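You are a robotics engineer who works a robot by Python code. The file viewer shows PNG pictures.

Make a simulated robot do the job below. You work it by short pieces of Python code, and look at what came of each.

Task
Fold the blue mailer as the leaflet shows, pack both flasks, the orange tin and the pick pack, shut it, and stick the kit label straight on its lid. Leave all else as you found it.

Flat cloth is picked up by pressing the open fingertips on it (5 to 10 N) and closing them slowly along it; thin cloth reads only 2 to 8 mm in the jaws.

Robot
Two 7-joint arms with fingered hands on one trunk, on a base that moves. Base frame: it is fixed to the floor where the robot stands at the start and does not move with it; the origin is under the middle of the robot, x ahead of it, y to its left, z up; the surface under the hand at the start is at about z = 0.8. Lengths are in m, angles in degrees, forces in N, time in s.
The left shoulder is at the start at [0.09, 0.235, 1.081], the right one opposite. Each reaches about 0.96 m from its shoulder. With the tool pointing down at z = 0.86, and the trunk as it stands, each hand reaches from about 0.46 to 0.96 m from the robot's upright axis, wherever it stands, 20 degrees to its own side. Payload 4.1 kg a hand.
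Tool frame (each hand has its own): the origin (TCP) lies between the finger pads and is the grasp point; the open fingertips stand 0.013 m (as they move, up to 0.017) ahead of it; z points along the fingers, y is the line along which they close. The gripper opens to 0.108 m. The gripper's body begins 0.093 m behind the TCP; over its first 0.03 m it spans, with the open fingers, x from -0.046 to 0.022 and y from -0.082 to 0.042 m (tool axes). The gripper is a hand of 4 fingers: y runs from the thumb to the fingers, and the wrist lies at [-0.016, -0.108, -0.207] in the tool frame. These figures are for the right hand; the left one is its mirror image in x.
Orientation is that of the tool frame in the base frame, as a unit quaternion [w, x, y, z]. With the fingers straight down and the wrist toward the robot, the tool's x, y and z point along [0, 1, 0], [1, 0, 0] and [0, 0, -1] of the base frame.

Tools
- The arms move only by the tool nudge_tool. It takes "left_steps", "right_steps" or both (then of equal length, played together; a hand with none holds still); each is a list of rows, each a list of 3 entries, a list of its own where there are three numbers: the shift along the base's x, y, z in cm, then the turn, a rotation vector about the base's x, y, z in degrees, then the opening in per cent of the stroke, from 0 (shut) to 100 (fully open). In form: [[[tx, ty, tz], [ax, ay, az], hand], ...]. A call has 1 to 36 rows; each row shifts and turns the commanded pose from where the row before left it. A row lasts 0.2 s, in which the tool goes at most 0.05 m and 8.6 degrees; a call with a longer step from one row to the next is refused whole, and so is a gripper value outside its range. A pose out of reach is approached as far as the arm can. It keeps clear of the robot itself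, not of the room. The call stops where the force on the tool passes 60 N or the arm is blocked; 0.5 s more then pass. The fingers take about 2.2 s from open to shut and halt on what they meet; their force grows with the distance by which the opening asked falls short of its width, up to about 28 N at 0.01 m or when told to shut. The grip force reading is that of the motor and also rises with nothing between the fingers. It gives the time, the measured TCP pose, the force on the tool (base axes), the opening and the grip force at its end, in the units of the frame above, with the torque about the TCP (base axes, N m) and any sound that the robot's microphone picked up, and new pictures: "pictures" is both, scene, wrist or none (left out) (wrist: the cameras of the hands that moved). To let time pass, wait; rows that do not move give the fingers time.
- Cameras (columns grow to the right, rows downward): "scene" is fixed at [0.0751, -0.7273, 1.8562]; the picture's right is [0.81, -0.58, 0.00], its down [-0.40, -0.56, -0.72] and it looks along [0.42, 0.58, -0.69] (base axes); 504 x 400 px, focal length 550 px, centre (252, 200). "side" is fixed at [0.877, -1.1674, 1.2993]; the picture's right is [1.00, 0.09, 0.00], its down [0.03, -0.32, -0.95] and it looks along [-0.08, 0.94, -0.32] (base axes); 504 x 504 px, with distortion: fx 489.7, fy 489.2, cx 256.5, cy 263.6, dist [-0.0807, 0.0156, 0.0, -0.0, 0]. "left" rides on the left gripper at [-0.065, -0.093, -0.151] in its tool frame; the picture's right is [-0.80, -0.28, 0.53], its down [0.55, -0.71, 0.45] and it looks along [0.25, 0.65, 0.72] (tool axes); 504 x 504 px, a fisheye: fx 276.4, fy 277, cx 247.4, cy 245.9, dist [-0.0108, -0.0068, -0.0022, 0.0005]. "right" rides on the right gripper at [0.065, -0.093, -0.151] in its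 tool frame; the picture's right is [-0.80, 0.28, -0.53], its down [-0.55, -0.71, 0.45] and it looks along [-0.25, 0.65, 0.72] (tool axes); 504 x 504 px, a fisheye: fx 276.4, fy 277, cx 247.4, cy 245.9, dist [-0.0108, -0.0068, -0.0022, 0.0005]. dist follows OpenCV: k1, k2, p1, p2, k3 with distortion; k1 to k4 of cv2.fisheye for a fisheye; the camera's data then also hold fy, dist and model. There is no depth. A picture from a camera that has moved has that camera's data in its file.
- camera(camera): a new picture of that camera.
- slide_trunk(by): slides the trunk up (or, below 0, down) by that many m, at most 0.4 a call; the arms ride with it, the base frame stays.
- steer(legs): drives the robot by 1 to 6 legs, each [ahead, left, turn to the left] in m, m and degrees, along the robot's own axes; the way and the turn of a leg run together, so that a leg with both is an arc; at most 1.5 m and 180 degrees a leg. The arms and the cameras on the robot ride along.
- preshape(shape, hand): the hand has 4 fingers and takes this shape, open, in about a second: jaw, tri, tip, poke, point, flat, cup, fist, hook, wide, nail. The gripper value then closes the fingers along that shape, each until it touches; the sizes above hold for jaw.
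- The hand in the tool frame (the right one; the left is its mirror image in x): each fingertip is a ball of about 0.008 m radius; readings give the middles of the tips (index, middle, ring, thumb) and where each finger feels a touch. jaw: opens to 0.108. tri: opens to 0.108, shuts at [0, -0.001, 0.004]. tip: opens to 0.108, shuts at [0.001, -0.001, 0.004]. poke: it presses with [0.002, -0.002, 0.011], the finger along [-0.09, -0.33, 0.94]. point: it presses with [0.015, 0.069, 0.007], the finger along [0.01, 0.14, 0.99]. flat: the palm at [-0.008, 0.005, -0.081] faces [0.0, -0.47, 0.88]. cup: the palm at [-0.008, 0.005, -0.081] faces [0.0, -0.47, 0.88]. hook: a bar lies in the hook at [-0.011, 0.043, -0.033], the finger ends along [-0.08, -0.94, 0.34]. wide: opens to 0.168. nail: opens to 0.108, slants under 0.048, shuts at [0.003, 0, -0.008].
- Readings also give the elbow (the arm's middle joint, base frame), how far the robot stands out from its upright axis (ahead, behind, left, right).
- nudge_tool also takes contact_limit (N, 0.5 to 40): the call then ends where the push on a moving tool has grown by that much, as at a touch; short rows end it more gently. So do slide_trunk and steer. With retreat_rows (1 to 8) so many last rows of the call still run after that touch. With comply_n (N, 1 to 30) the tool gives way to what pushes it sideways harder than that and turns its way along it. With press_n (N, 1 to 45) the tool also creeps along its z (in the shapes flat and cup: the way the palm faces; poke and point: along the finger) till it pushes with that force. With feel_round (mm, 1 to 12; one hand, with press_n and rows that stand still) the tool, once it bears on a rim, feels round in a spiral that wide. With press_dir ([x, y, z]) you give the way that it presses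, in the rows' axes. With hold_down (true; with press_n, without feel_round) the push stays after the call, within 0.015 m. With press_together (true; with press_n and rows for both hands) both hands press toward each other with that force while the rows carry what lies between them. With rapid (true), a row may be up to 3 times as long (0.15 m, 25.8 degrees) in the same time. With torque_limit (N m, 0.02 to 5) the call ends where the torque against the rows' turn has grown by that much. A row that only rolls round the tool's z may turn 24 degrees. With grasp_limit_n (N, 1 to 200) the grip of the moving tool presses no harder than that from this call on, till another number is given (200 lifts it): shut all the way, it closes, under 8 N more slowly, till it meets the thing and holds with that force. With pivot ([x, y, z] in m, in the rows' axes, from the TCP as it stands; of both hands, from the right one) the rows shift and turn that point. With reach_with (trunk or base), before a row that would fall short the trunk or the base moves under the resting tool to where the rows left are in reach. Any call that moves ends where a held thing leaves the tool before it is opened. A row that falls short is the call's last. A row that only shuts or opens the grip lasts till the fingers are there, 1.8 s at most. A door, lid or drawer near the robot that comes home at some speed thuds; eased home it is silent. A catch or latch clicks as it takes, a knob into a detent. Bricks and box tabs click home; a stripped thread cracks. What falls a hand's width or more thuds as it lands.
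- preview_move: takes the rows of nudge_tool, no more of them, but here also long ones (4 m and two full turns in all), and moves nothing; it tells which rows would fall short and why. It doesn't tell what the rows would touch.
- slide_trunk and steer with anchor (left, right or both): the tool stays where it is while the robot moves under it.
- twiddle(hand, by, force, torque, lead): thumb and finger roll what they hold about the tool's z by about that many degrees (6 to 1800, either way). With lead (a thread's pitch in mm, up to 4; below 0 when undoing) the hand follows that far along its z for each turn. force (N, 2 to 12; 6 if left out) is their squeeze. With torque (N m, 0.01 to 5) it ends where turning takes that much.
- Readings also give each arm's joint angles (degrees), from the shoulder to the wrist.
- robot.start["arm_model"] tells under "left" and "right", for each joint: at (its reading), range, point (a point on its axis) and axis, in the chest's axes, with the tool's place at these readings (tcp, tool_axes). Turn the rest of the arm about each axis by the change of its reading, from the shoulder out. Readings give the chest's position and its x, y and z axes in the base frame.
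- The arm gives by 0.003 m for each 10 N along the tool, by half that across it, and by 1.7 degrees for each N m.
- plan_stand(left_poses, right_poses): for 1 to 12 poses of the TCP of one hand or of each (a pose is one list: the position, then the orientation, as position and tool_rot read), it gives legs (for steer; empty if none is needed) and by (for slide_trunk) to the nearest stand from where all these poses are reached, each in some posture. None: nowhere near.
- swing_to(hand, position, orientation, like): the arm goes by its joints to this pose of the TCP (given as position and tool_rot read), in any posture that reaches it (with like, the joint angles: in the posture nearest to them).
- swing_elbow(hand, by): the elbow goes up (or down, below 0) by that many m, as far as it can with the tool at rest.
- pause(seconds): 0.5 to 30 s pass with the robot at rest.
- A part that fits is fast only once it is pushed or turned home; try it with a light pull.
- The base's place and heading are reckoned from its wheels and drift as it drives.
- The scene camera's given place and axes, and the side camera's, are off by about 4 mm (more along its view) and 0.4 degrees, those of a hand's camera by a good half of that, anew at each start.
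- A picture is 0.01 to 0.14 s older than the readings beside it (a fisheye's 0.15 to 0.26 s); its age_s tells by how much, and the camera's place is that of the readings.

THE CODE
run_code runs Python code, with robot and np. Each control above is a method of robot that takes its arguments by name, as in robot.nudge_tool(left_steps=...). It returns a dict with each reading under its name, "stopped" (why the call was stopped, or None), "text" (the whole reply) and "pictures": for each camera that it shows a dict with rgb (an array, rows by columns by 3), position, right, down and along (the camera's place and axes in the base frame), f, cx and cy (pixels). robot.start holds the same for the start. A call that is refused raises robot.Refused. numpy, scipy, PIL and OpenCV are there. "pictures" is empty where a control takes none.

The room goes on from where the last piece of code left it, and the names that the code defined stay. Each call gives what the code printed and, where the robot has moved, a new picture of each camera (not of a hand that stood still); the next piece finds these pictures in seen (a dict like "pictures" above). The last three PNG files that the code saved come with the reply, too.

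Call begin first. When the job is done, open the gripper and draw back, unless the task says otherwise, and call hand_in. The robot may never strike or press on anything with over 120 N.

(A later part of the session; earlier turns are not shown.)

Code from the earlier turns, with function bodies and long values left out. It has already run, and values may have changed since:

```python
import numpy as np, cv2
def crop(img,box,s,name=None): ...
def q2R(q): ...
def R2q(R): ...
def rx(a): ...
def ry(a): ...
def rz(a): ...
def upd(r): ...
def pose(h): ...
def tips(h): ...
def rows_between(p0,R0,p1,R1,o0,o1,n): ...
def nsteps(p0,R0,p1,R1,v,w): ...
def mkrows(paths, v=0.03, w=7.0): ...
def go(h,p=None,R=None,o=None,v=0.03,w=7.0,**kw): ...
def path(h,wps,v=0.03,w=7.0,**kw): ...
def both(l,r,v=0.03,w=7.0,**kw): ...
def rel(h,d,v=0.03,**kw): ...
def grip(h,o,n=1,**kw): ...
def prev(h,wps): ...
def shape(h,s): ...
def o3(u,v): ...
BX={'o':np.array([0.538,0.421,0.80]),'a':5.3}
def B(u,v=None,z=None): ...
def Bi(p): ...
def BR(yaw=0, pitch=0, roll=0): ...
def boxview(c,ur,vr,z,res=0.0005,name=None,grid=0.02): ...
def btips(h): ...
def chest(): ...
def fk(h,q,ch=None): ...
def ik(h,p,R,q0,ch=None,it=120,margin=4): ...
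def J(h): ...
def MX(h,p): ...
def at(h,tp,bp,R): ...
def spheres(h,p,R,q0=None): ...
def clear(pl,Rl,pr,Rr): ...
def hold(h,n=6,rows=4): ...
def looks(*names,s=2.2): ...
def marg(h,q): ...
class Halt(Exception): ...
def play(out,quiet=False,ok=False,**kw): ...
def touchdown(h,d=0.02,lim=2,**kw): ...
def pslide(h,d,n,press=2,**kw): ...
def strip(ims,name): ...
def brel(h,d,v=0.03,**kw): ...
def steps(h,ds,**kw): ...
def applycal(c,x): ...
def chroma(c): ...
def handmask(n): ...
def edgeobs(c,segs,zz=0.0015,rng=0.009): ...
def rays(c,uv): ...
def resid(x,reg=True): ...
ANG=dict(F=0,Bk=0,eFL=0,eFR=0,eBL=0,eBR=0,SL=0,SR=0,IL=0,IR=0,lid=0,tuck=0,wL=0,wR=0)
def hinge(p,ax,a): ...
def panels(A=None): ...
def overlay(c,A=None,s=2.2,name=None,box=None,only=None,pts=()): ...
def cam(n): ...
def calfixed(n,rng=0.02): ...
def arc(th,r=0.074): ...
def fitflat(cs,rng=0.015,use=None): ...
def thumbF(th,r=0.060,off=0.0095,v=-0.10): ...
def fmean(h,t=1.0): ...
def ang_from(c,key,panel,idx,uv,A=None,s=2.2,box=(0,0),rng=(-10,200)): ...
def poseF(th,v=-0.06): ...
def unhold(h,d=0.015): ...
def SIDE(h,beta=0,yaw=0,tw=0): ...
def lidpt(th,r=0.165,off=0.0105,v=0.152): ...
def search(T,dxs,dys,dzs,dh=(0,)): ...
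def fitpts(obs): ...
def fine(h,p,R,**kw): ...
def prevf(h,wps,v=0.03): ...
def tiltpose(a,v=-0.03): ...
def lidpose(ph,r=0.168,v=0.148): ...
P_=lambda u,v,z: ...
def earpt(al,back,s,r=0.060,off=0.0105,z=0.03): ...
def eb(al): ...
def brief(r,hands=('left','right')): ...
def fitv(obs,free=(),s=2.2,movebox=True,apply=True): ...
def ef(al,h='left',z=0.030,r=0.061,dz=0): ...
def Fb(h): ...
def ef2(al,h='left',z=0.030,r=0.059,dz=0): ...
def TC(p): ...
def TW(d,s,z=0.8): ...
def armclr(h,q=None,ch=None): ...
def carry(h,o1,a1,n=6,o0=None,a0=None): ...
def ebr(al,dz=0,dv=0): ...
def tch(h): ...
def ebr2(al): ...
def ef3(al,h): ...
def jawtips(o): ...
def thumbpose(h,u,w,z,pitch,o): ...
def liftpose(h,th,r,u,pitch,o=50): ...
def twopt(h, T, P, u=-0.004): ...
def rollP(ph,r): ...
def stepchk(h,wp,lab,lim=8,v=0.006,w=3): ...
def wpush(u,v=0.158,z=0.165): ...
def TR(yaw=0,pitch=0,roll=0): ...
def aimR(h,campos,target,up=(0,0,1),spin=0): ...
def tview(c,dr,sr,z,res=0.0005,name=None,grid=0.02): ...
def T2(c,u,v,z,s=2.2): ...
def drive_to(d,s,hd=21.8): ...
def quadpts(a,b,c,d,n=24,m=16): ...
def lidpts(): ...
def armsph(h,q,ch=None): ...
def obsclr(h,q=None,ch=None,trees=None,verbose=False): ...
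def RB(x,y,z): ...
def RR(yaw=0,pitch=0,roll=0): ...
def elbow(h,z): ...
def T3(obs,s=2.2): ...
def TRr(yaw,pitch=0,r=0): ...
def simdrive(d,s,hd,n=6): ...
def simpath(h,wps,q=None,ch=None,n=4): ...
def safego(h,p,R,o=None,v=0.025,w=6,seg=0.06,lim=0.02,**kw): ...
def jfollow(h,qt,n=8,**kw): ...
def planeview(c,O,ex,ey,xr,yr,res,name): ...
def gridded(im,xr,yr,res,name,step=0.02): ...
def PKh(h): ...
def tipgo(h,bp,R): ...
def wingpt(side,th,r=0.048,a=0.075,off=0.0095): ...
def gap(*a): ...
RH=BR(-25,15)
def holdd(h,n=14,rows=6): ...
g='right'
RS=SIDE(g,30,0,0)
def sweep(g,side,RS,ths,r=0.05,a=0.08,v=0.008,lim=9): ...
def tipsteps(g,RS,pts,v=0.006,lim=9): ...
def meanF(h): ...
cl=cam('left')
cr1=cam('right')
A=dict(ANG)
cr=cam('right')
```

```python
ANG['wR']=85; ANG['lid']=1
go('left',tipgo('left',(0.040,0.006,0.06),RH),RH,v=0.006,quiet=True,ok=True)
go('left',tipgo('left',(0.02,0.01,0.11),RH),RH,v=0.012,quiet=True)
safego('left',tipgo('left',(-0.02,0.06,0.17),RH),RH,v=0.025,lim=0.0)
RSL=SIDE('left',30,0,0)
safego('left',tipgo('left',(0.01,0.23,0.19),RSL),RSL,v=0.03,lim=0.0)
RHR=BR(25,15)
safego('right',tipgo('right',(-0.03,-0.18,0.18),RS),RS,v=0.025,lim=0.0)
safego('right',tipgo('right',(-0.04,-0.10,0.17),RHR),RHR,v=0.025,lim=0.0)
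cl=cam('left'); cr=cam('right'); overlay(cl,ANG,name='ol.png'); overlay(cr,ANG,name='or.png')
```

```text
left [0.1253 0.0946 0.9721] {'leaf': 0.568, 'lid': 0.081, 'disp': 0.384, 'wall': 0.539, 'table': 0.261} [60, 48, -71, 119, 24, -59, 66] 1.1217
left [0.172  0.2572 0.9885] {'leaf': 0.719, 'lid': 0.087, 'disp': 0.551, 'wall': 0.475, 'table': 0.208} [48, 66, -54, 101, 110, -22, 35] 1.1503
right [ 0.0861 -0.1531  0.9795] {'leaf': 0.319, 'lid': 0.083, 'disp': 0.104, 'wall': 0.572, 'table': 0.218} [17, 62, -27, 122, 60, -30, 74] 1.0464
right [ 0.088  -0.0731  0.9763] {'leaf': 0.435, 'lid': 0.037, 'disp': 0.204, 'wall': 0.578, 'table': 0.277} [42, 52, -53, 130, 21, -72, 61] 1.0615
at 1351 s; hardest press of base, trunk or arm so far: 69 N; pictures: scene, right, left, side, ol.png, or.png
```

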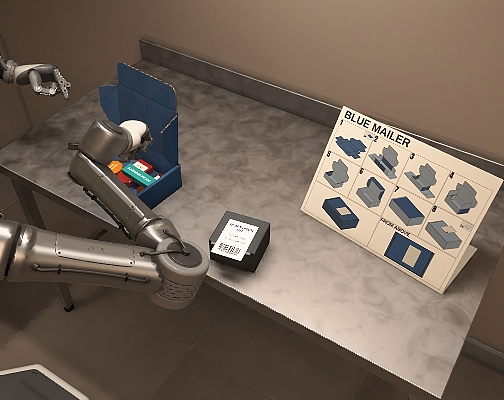

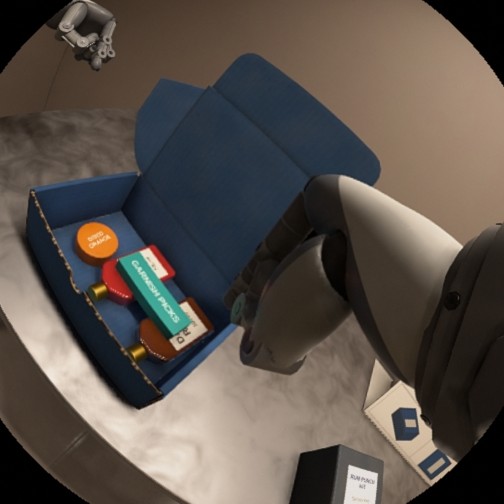

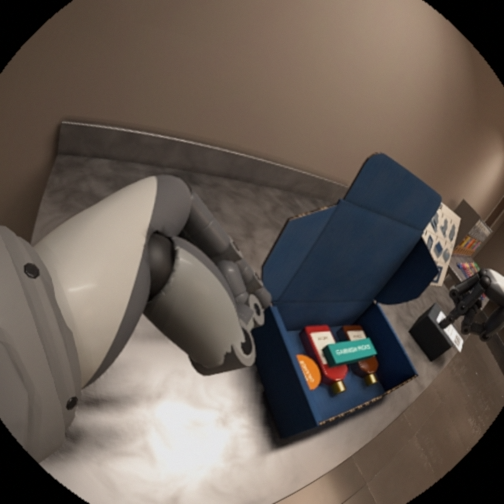

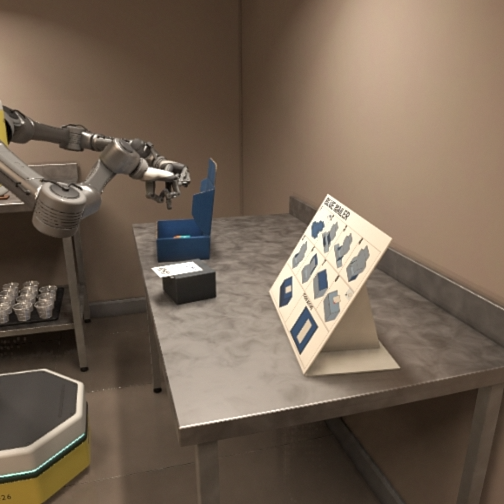

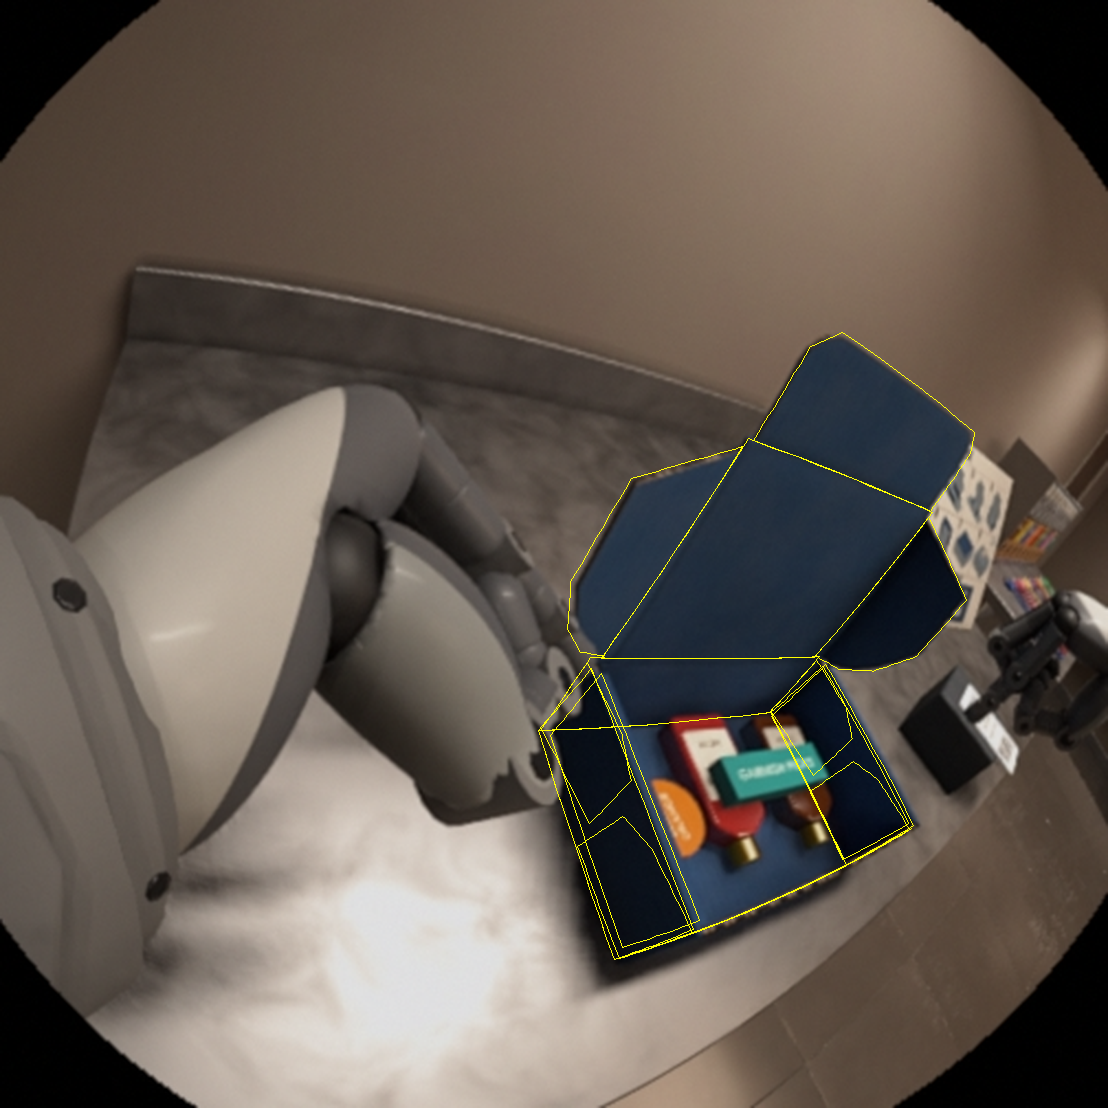

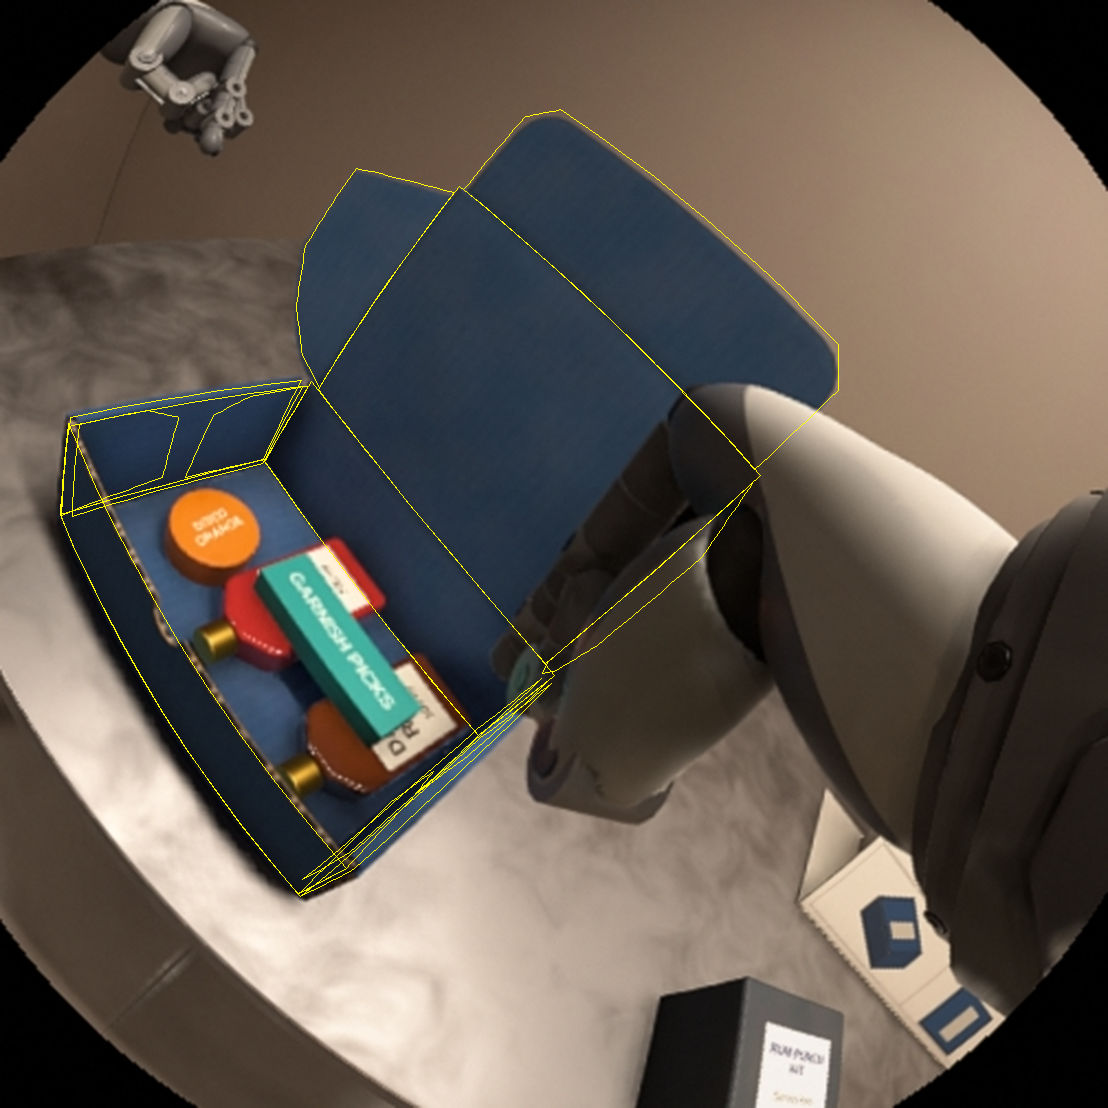

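```python
BX['o']=B(0,-0.0015,0)
h='right'; g='left'; RH=BR(20,15)
safego(h,tipgo(h,(-0.01,-0.005,0.15),RH),RH,v=0.02,lim=0.0)
r=go(h,tipgo(h,(0.033,0.004,0.085),RH),RH,v=0.012,contact_limit=2,ok=True,quiet=True); print(r['stopped'],btips(h)[0],Fb(h),tch(h))
r=go(h,tipgo(h,(0.044,0.004,0.048),RH),RH,v=0.005,contact_limit=2,ok=True,quiet=True); print(r['stopped'],btips(h)[0],Fb(h),tch(h))
touchdown(h,0.016,2); print(btips(h)[0],Fb(h),tch(h))
if btips(h)[0][2]<38:
    holdd(h,15,8); print(btips(h)[0])
    RS=RSL
    safego(g,tipgo(g,(0.115,0.215,0.165),RS),RS,v=0.025,lim=0.0)
cl=cam('left'); overlay(cl,ANG,name='ol.png')
```

```text
right [0.1309 0.0183 0.9542] {'leaf': 0.465, 'lid': 0.068, 'disp': 0.149, 'wall': 0.538, 'table': 0.22} [48, 36, -58, 117, 14, -79, 66] 1.0273
None [32.   3.  84.4] [ 0.19297922 -0.05252636 -0.2       ] None
None [43.3  5.  48.6] [ 0.71025358  0.32486897 -0.2       ] None
t=1361.8 | r box=[45.6, 0.4, 37.0] F=[0.9, 0.1, 0.3] op=0.0000 g=0.0
    hardest press of base, trunk or arm so far: 69 N
    stops so far: 1
    stopped in row 8 (right hand): the force on the tool changed by as much as was asked
[43.5  2.1 33. ] [0.85070644 0.07936339 0.3       ] None
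t=1363.6 | l box=[6.2, 236.2, 188.3] F=[0.1, -0.3, 0.5] op=0.0004 g=0.1 | r box=[44.2, 2.4, 37.4] F=[-2.4, -1.3, 14.3] op=0.0000 g=0.1
    left_mean force: [-0.09, -0.06, 0.1]
    right_mean force: [-1.19, -1.77, 13.48]
    right_still pressing with: 15
    right_touch: [[0.0056, 0.0022, 0.0116], -, -, -]
    hardest press of base, trunk or arm so far: 69 N
    stops so far: 1
[43.2  5.6 34.4]
left [0.2772 0.2273 0.9653] {'leaf': 0.668, 'lid': 0.038, 'disp': 0.53, 'wall': 0.371, 'table': 0.202} [55, 47, -47, 72, 114, -36, 21] 1.1034
at 1366 s; hardest press of base, trunk or arm so far: 69 N; pictures: scene, right, left, side, ol.png
```

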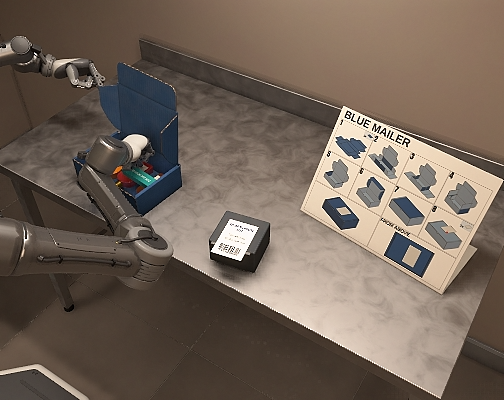

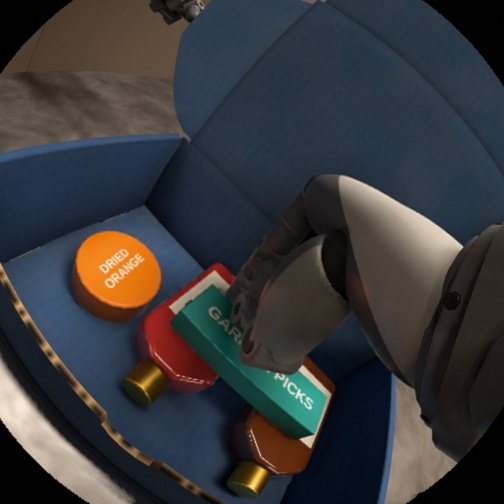

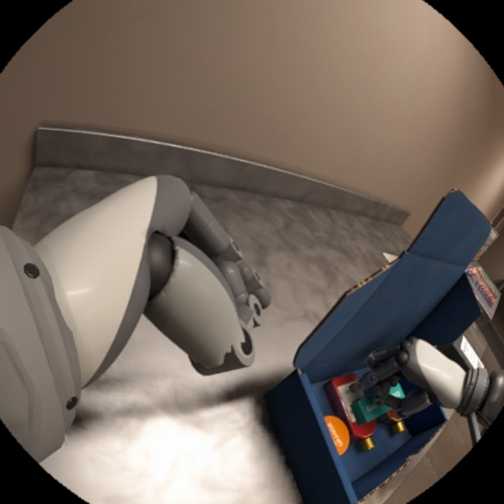

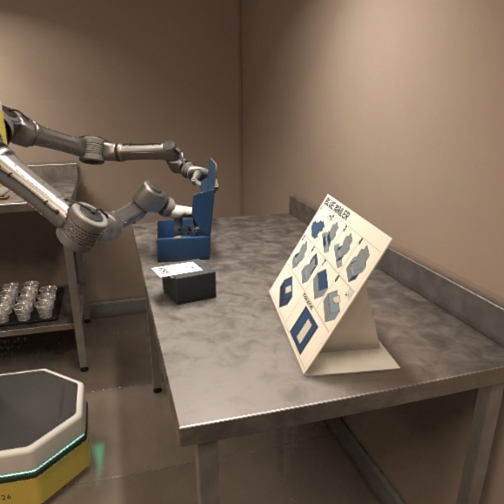

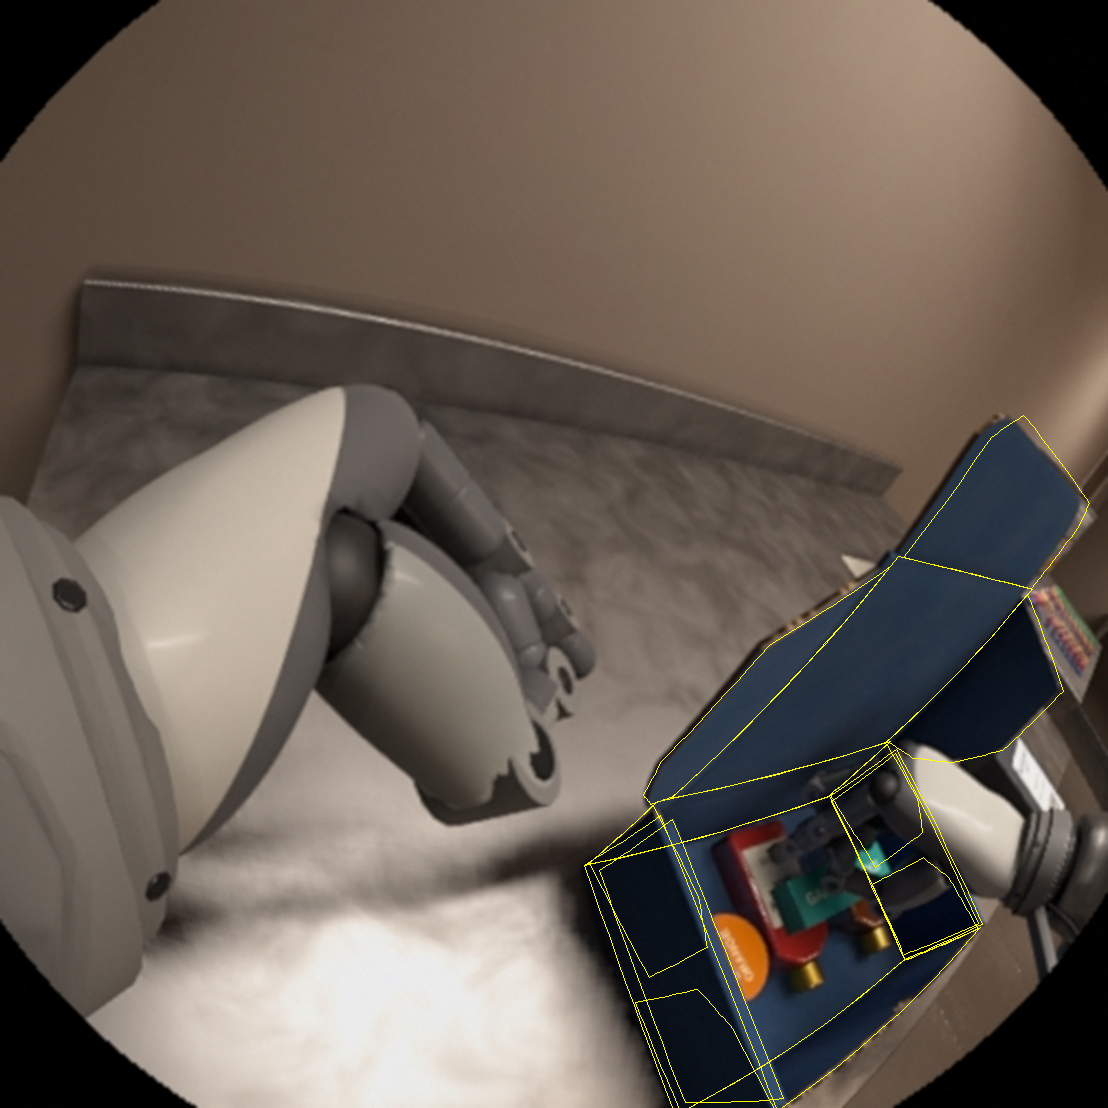

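```python
r=go(g,tipgo(g,(0.112,0.167,0.156),RS),RS,v=0.01,contact_limit=2,ok=True,quiet=True); print(r['stopped'],btips(g)[0],Fb(g))
if r['stopped'] is None:
    tipsteps(g,RS,[(0.088,0.166,0.156),(0.072,0.159,0.156),(0.058,0.149,0.156),(0.05,0.140,0.156),(0.045,0.130,0.156),(0.042,0.120,0.155)])
cl=cam('left'); A=dict(ANG); A['wL']=95; A['lid']=8; overlay(cl,A,name='ol.png')
```

```text
None [111.3 168.8 156.4] [-0.35055831 -0.52641131  0.        ]
[ 88.2 167.  155.2] [ 1.4 -0.3 -0.2] None | hold [ 2.9  1.6 14.1] [47.8  4.6 33. ]
[ 70.7 159.1 155.6] [ 1.5  0.2 -0.1] [[-0.0034, -0.0049, 0.0058], None, None, None] | hold [ 3.5  1.3 13.5] [48.4  4.7 32.6]
[ 59.9 151.8 154.3] [ 1.2  2.9 -1.8] [[-0.0041, -0.0038, 0.0065], None, None, None] | hold [ 3.1  0.9 15.9] [47.7  4.6 33.1]
[ 50.8 138.5 156.5] [ 0.6  4.3 -0.9] [[-0.0045, 0.0038, 0.0109], None, None, None] | hold [ 2.9 -0.1 16.5] [47.6  4.6 33.1]
[ 42.1 129.9 157.3] [2.  3.4 0.4] [[-0.0054, 0.0036, 0.0115], None, None, None] | hold [ 2.6 -0.2 17.5] [47.3  4.5 33.6]
[ 42.6 119.1 155.4] [1.2 2.  0.3] [[-0.005, 0.0032, 0.0106], None, None, None] | hold [ 2.   0.6 14.6] [45.3  3.8 32.9]
at 1375 s; hardest press of base, trunk or arm so far: 69 N; pictures: scene, left, side, ol.png
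```

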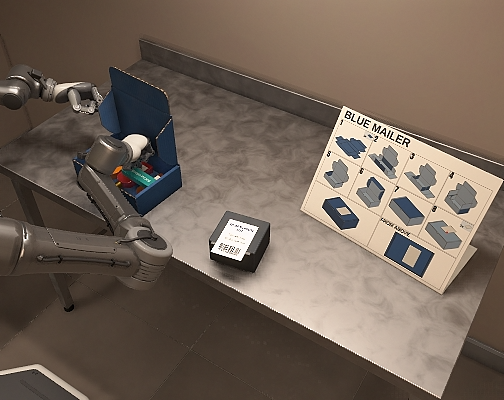

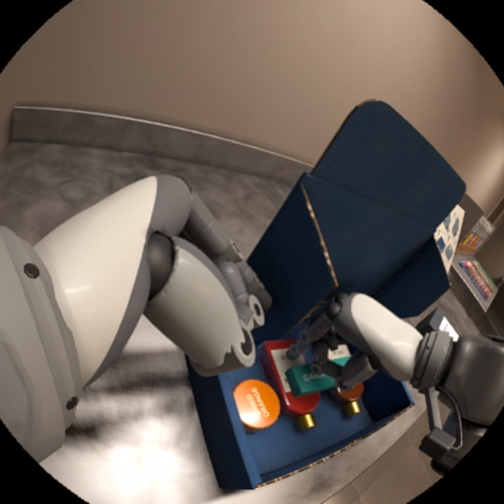

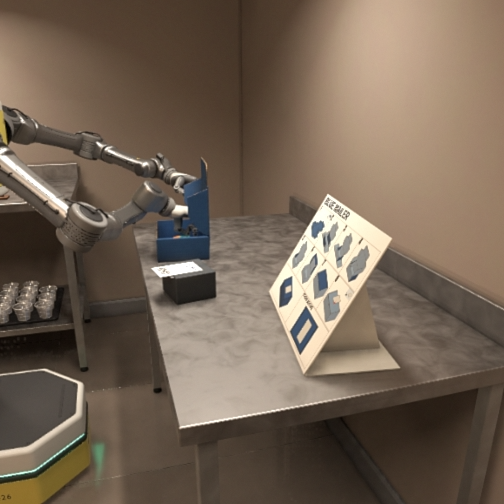

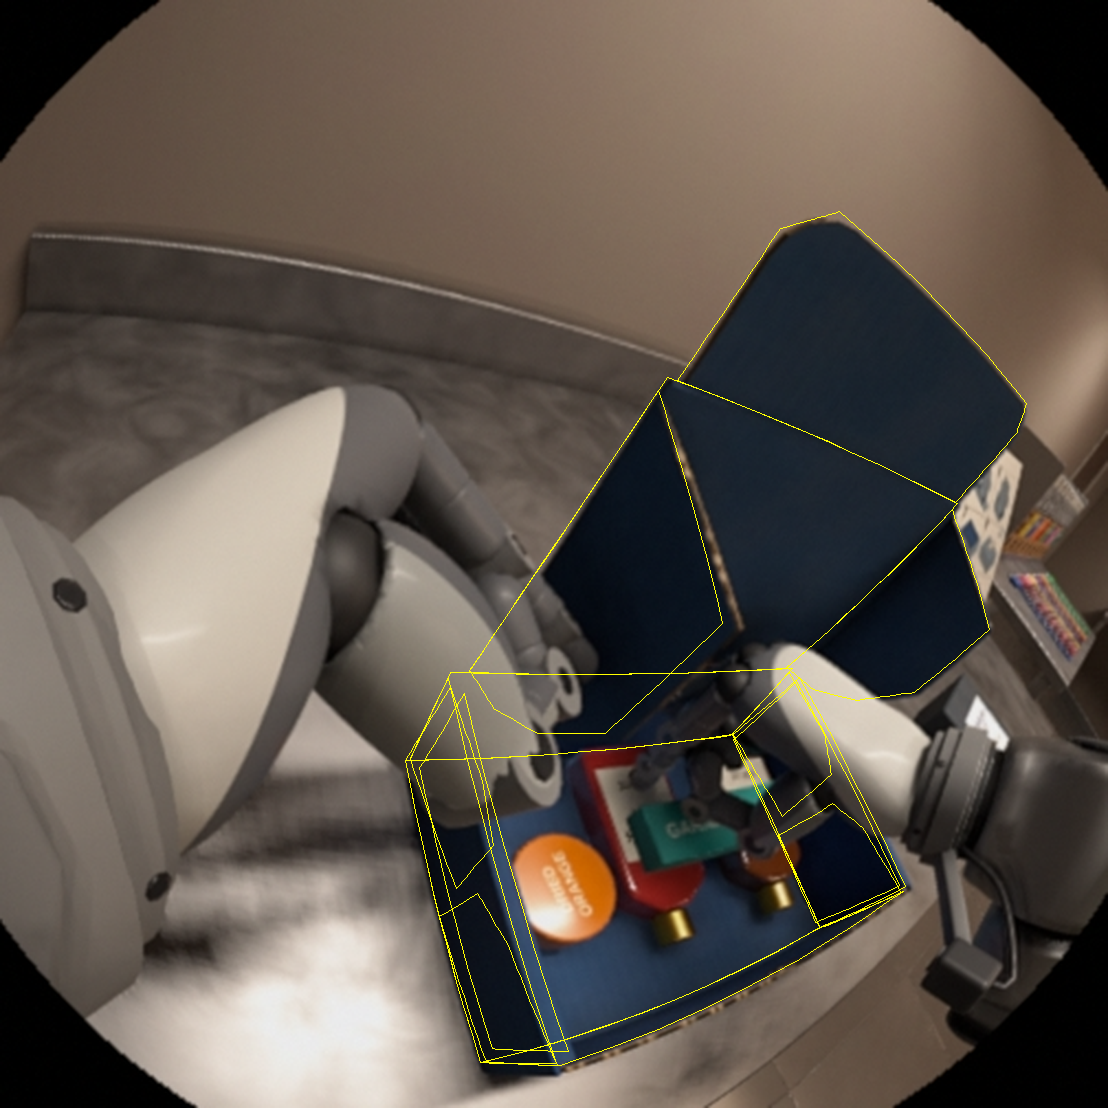

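```python
ANG['lid']=7
sweep(g,'L',RS,[103,111],v=0.004)
upd(robot.pause(seconds=2.5)); print(np.round(meanF(g),2),btips(g)[0])
cl1=cam('left'); A=dict(ANG); A['wL']=116; overlay(cl1,A,name='ol1.png',only=('wL','lid','tuck','SL','IL'))
sweep(g,'L',RS,[95,70],v=0.006)
tipsteps(g,RS,[(0.035,0.17,0.16)])
upd(robot.pause(seconds=2))
cl=cam('left'); A['wL']=87; overlay(cl,A,name='ol.png',only=('wL','lid','tuck','SL','IL'))
```

```text
103 [ 38.2 113.3 154.4] [ 0.   1.6 -0.2] [[-0.0053, 0.0041, 0.0117], None, None, None] | hold [ 2.   2.6 15.2] [[0.0059, 0.0016, 0.0109], [-0.0165, 0.043, -0.0299], None, None]
111 [ 39.4 101.9 156.1] [-1.5  2.2  0.7] [[-0.0047, 0.0065, 0.0132], None, None, None] | hold [ 1.6  0.9 14.4] [[0.0047, 0.0035, 0.0111], None, None, None]
[-0.28  1.76  0.03] [ 37.3 102.4 156.4]
95 [ 33.4 118.  156.1] [ 0.   0.1 -0.1] [[-0.0063, 0.0005, 0.0108], None, None, None] | hold [-3.  -0.4 14.6] [[0.0036, 0.0091, 0.0122], None, None, None]
70 [ 47.3 139.1 154.7] [ 0.3  0.4 -0.3] None | hold [-0.4  0.3 14.1] [[0.0047, 0.0082, 0.0121], None, None, None]
[ 35.  171.7 159.8] [-0.5 -0.5  0.2] None | hold [-0.4  1.1 16.2] [49.4  6.1 33.8]
at 1387 s; hardest press of base, trunk or arm so far: 69 N; pictures: scene, left, side, ol1.png, ol.png
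```

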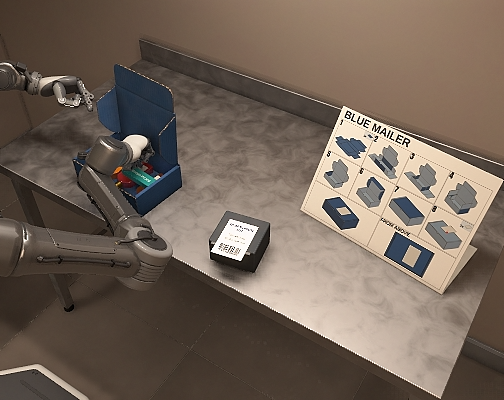

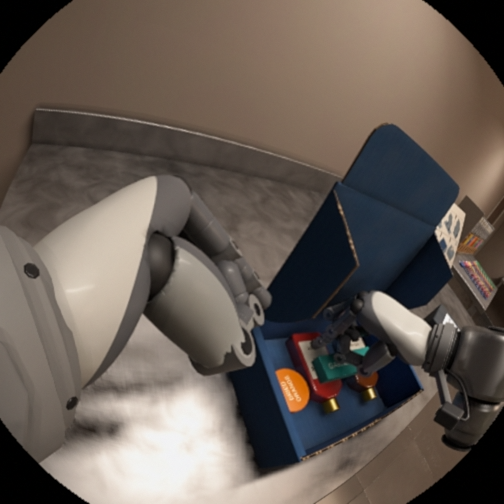

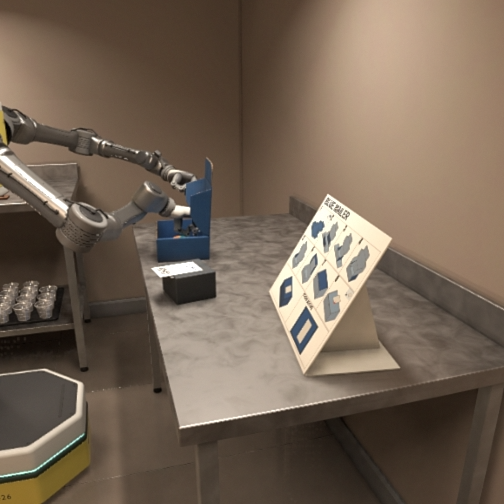

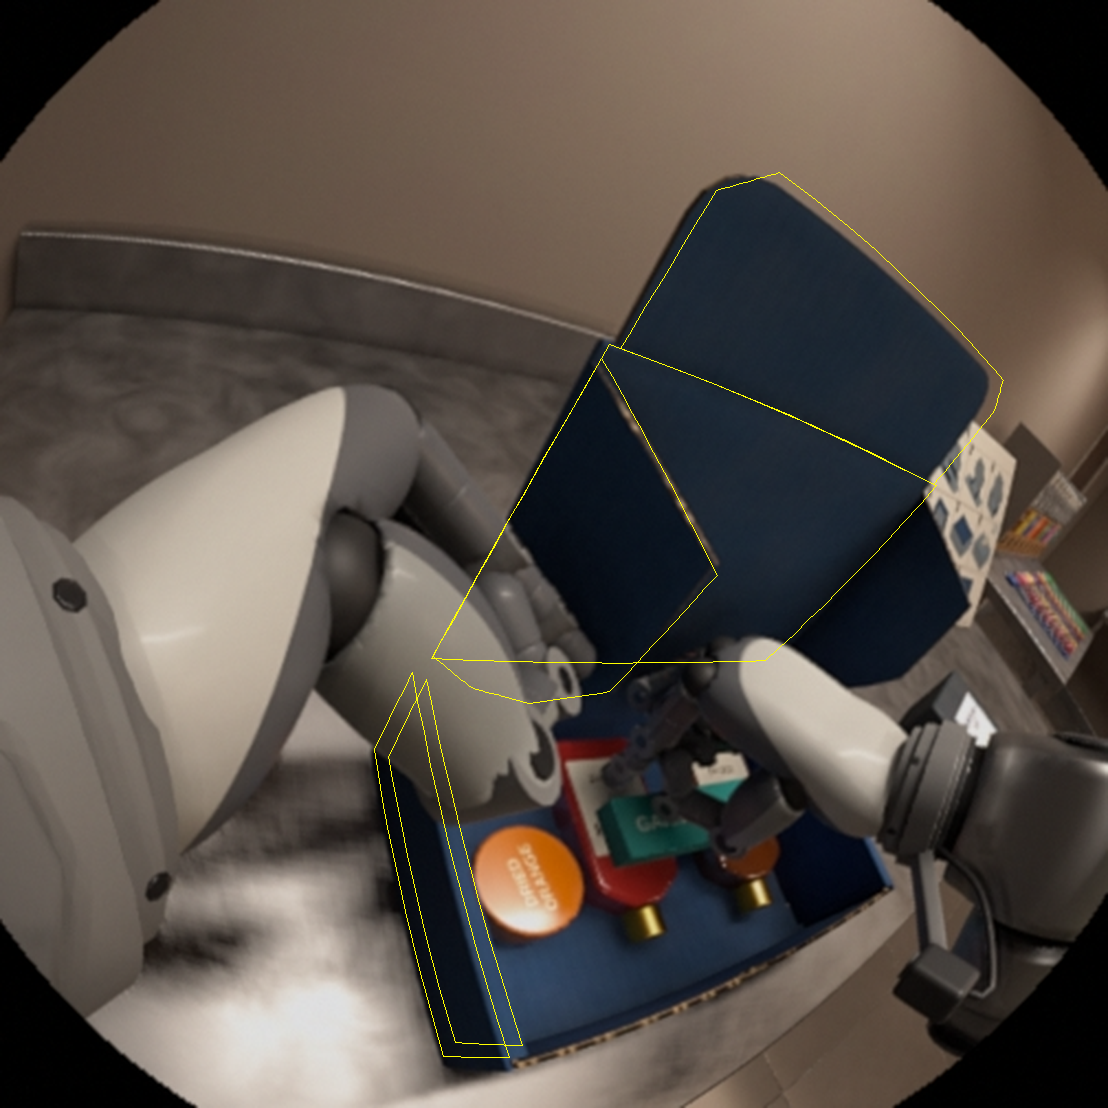

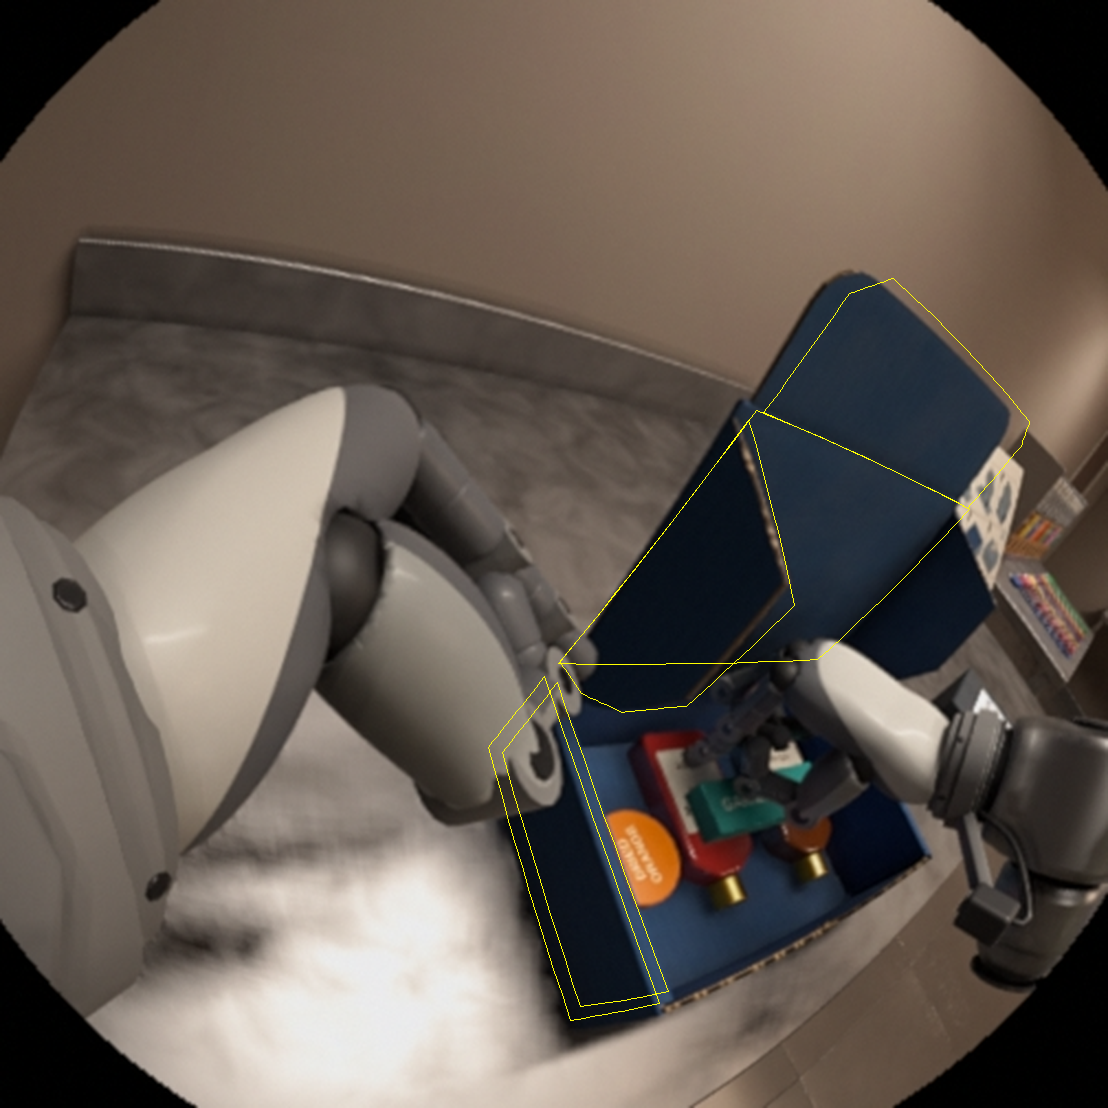

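```python
go('right',tipgo('right',(0.038,0.004,0.06),RH),RH,v=0.006,quiet=True,ok=True)
go('right',tipgo('right',(0.015,0.0,0.11),RH),RH,v=0.012,quiet=True)
ANG['wL']=89; ANG['lid']=4
safego('right',tipgo('right',(-0.07,-0.02,0.19),RH),RH,v=0.025,lim=0.0)
safego('left',tipgo('left',(0.0,0.22,0.20),RSL),RSL,v=0.025,lim=0.0)
shape('right','tri')
cl=cam('left'); cr=cam('right'); overlay(cl,ANG,name='ol.png'); overlay(cr,ANG,name='or.png')
def tuckpose(th,pitch,rho=0.053,v=-0.03,yaw=0,A=None):
    P=panels(A or ANG); h0=np.array(P['lid'][0]); h1=np.array(P['lid'][1]); e=(h1-h0)/np.linalg.norm(h1-h0); n=np.array([e[2],0,-e[0]])
    C=np.array([h1[0],v,h1[2]]); t=np.radians(th); pt=C+rho*(np.cos(t)*e-np.sin(t)*n)
    R=BR(yaw,pitch); return B(*pt)-R@np.array([0,0,0.0035]),R
for p0,p1 in ((10,75),(15,70)):
    q=J('right')
    for th,pi in ((0,p0),(45,(p0+p1)/2),(95,p1)):
        p,R=tuckpose(th,pi); q,e=ik('right',p,R,q); print(th,pi,np.round(q).astype(int).tolist(),round(float(e),4),np.round(np.min(marg('right',q))),round(float(armclr('right',q)),2),np.round(fk('right',q)[2][3],2))
```

```text
right [0.0698 0.0099 0.9949] {'leaf': 0.467, 'lid': 0.102, 'disp': 0.153, 'wall': 0.599, 'table': 0.223} [47, 38, -56, 131, 15, -91, 68] 1.0287
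left [0.164  0.2472 0.9983] {'leaf': 0.716, 'lid': 0.107, 'disp': 0.545, 'wall': 0.483, 'table': 0.218} [50, 68, -57, 104, 106, -20, 41] 1.1606
0 10 [67, 31, -48, 98, 29, -95, 67] 0.0 20.0 0.28 [0.39 0.05 1.13]
45 42.5 [56, 34, -62, 112, -14, -89, 82] 0.0 26.0 0.23 [0.37 0.   1.06]
95 75 [48, 33, -75, 96, -59, -84, 105] 0.0 31.0 0.14 [ 0.34 -0.02  1.01]
0 15 [65, 32, -50, 101, 23, -94, 69] 0.0 21.0 0.27 [0.39 0.04 1.12]
45 42.5 [55, 34, -62, 112, -14, -89, 81] 0.0 26.0 0.23 [0.37 0.   1.06]
95 70 [47, 33, -73, 99, -54, -83, 101] 0.0 32.0 0.16 [ 0.34 -0.02  1.01]
at 1396 s; hardest press of base, trunk or arm so far: 69 N; pictures: scene, right, left, side, ol.png, or.png
```

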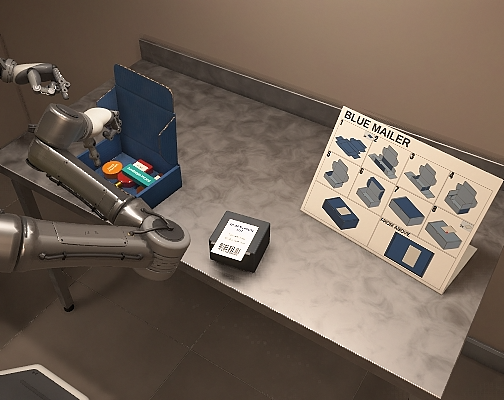

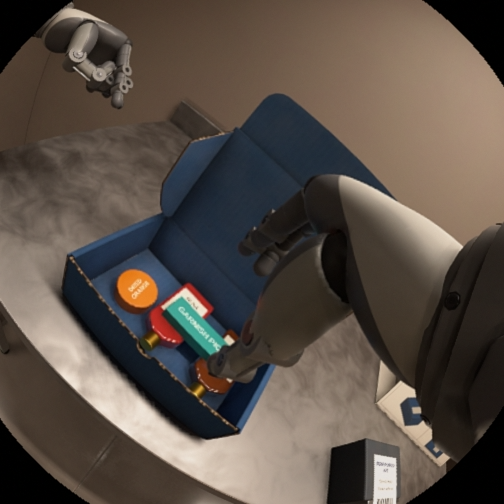

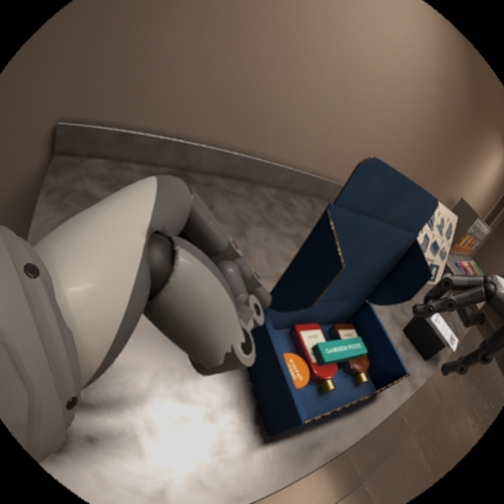

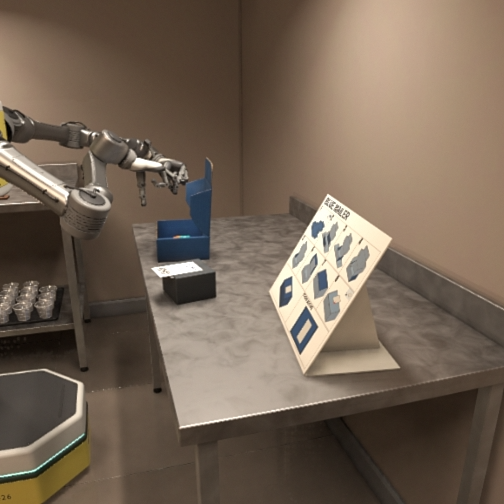

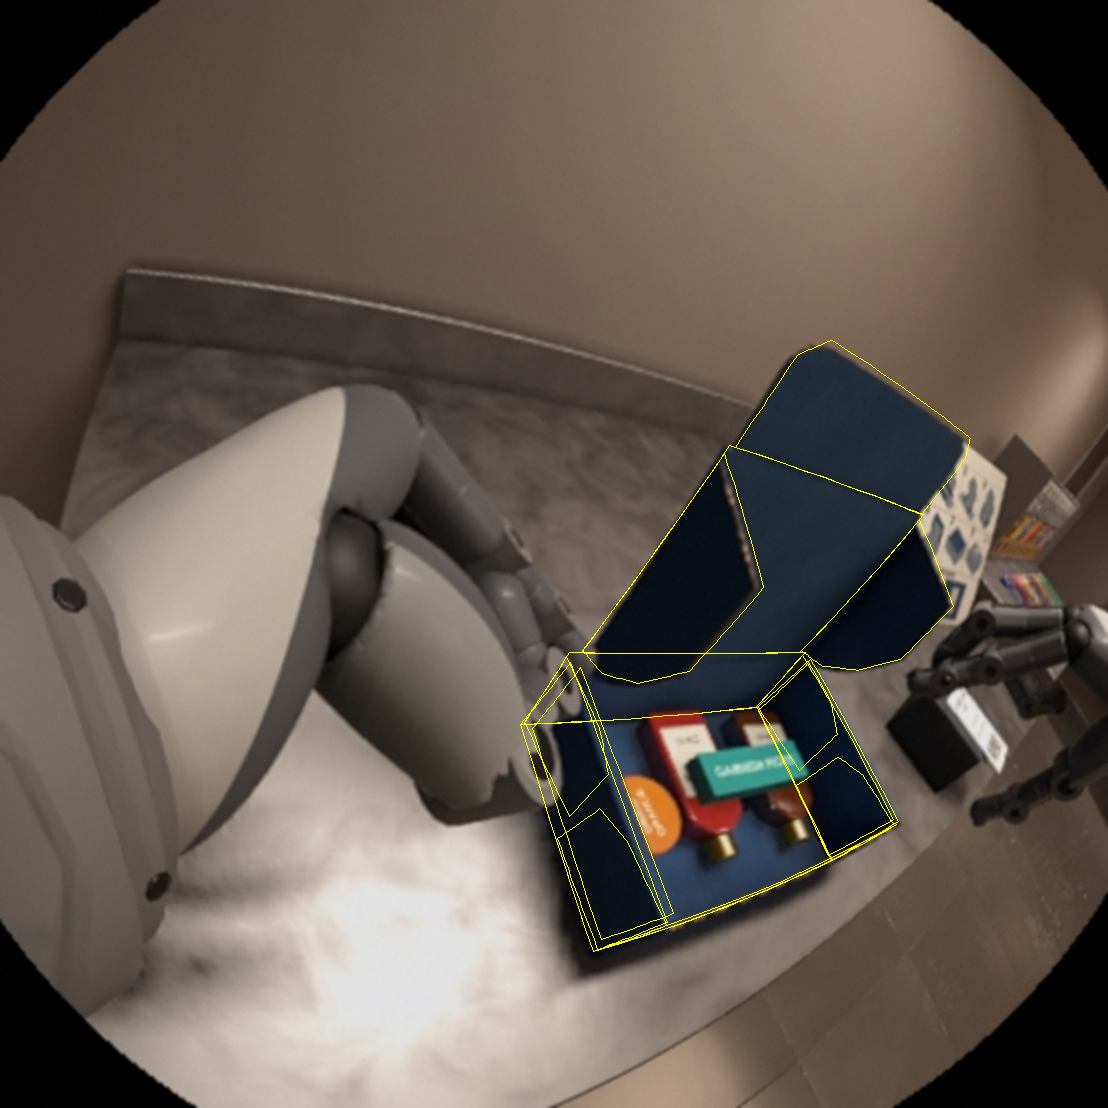

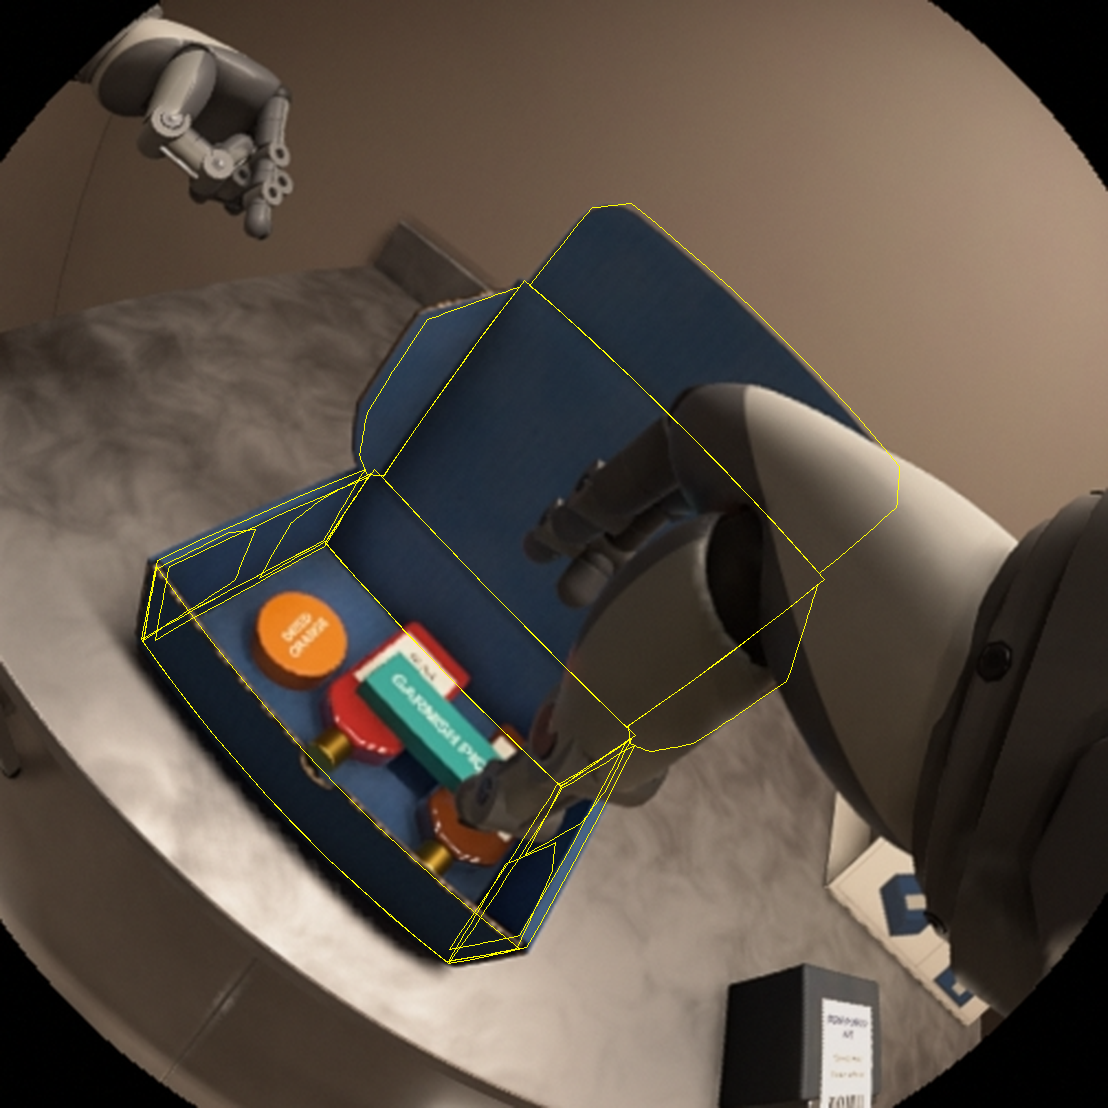

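```python
ANG['wL']=85; h='right'
p0,R0=tuckpose(0,10)
safego(h,B(-0.04,-0.03,0.33),R0,45,v=0.03,lim=0.0)
safego(h,p0+[0,0,0.045],R0,45,v=0.02,lim=-0.01)
r=go(h,p0,R0,45,v=0.008,contact_limit=2,ok=True,quiet=True); print(r['stopped'],btips(h),Fb(h),tch(h))
cl=cam('left'); cr=cam('right'); overlay(cl,ANG,name='ol.png',only=('lid','tuck')); overlay(cr,ANG,name='or.png',only=('lid','tuck'))
```

```text
right [ 9.8500e-02 -7.0000e-04  1.1295e+00] {'leaf': 0.474, 'lid': 0.121, 'disp': 0.228, 'wall': 0.569, 'table': 0.315} [70, 37, -51, 126, 38, -114, 85] 1.1624
right [ 0.2293 -0.016   1.1362] {'leaf': 0.461, 'lid': 0.03, 'disp': 0.276, 'wall': 0.438, 'table': 0.364} [78, 40, -58, 101, 41, -92, 76] 1.2102
None [[129.9 -19.2 295.1]
 [128.6 -39.9 293.9]
 [ 80.1 -56.5 350.6]
 [ 66.5 -32.6 283.6]] [-0.56123761 -0.15815293 -0.4       ] None
at 1404 s; hardest press of base, trunk or arm so far: 69 N; pictures: scene, right, side, ol.png, or.png
```

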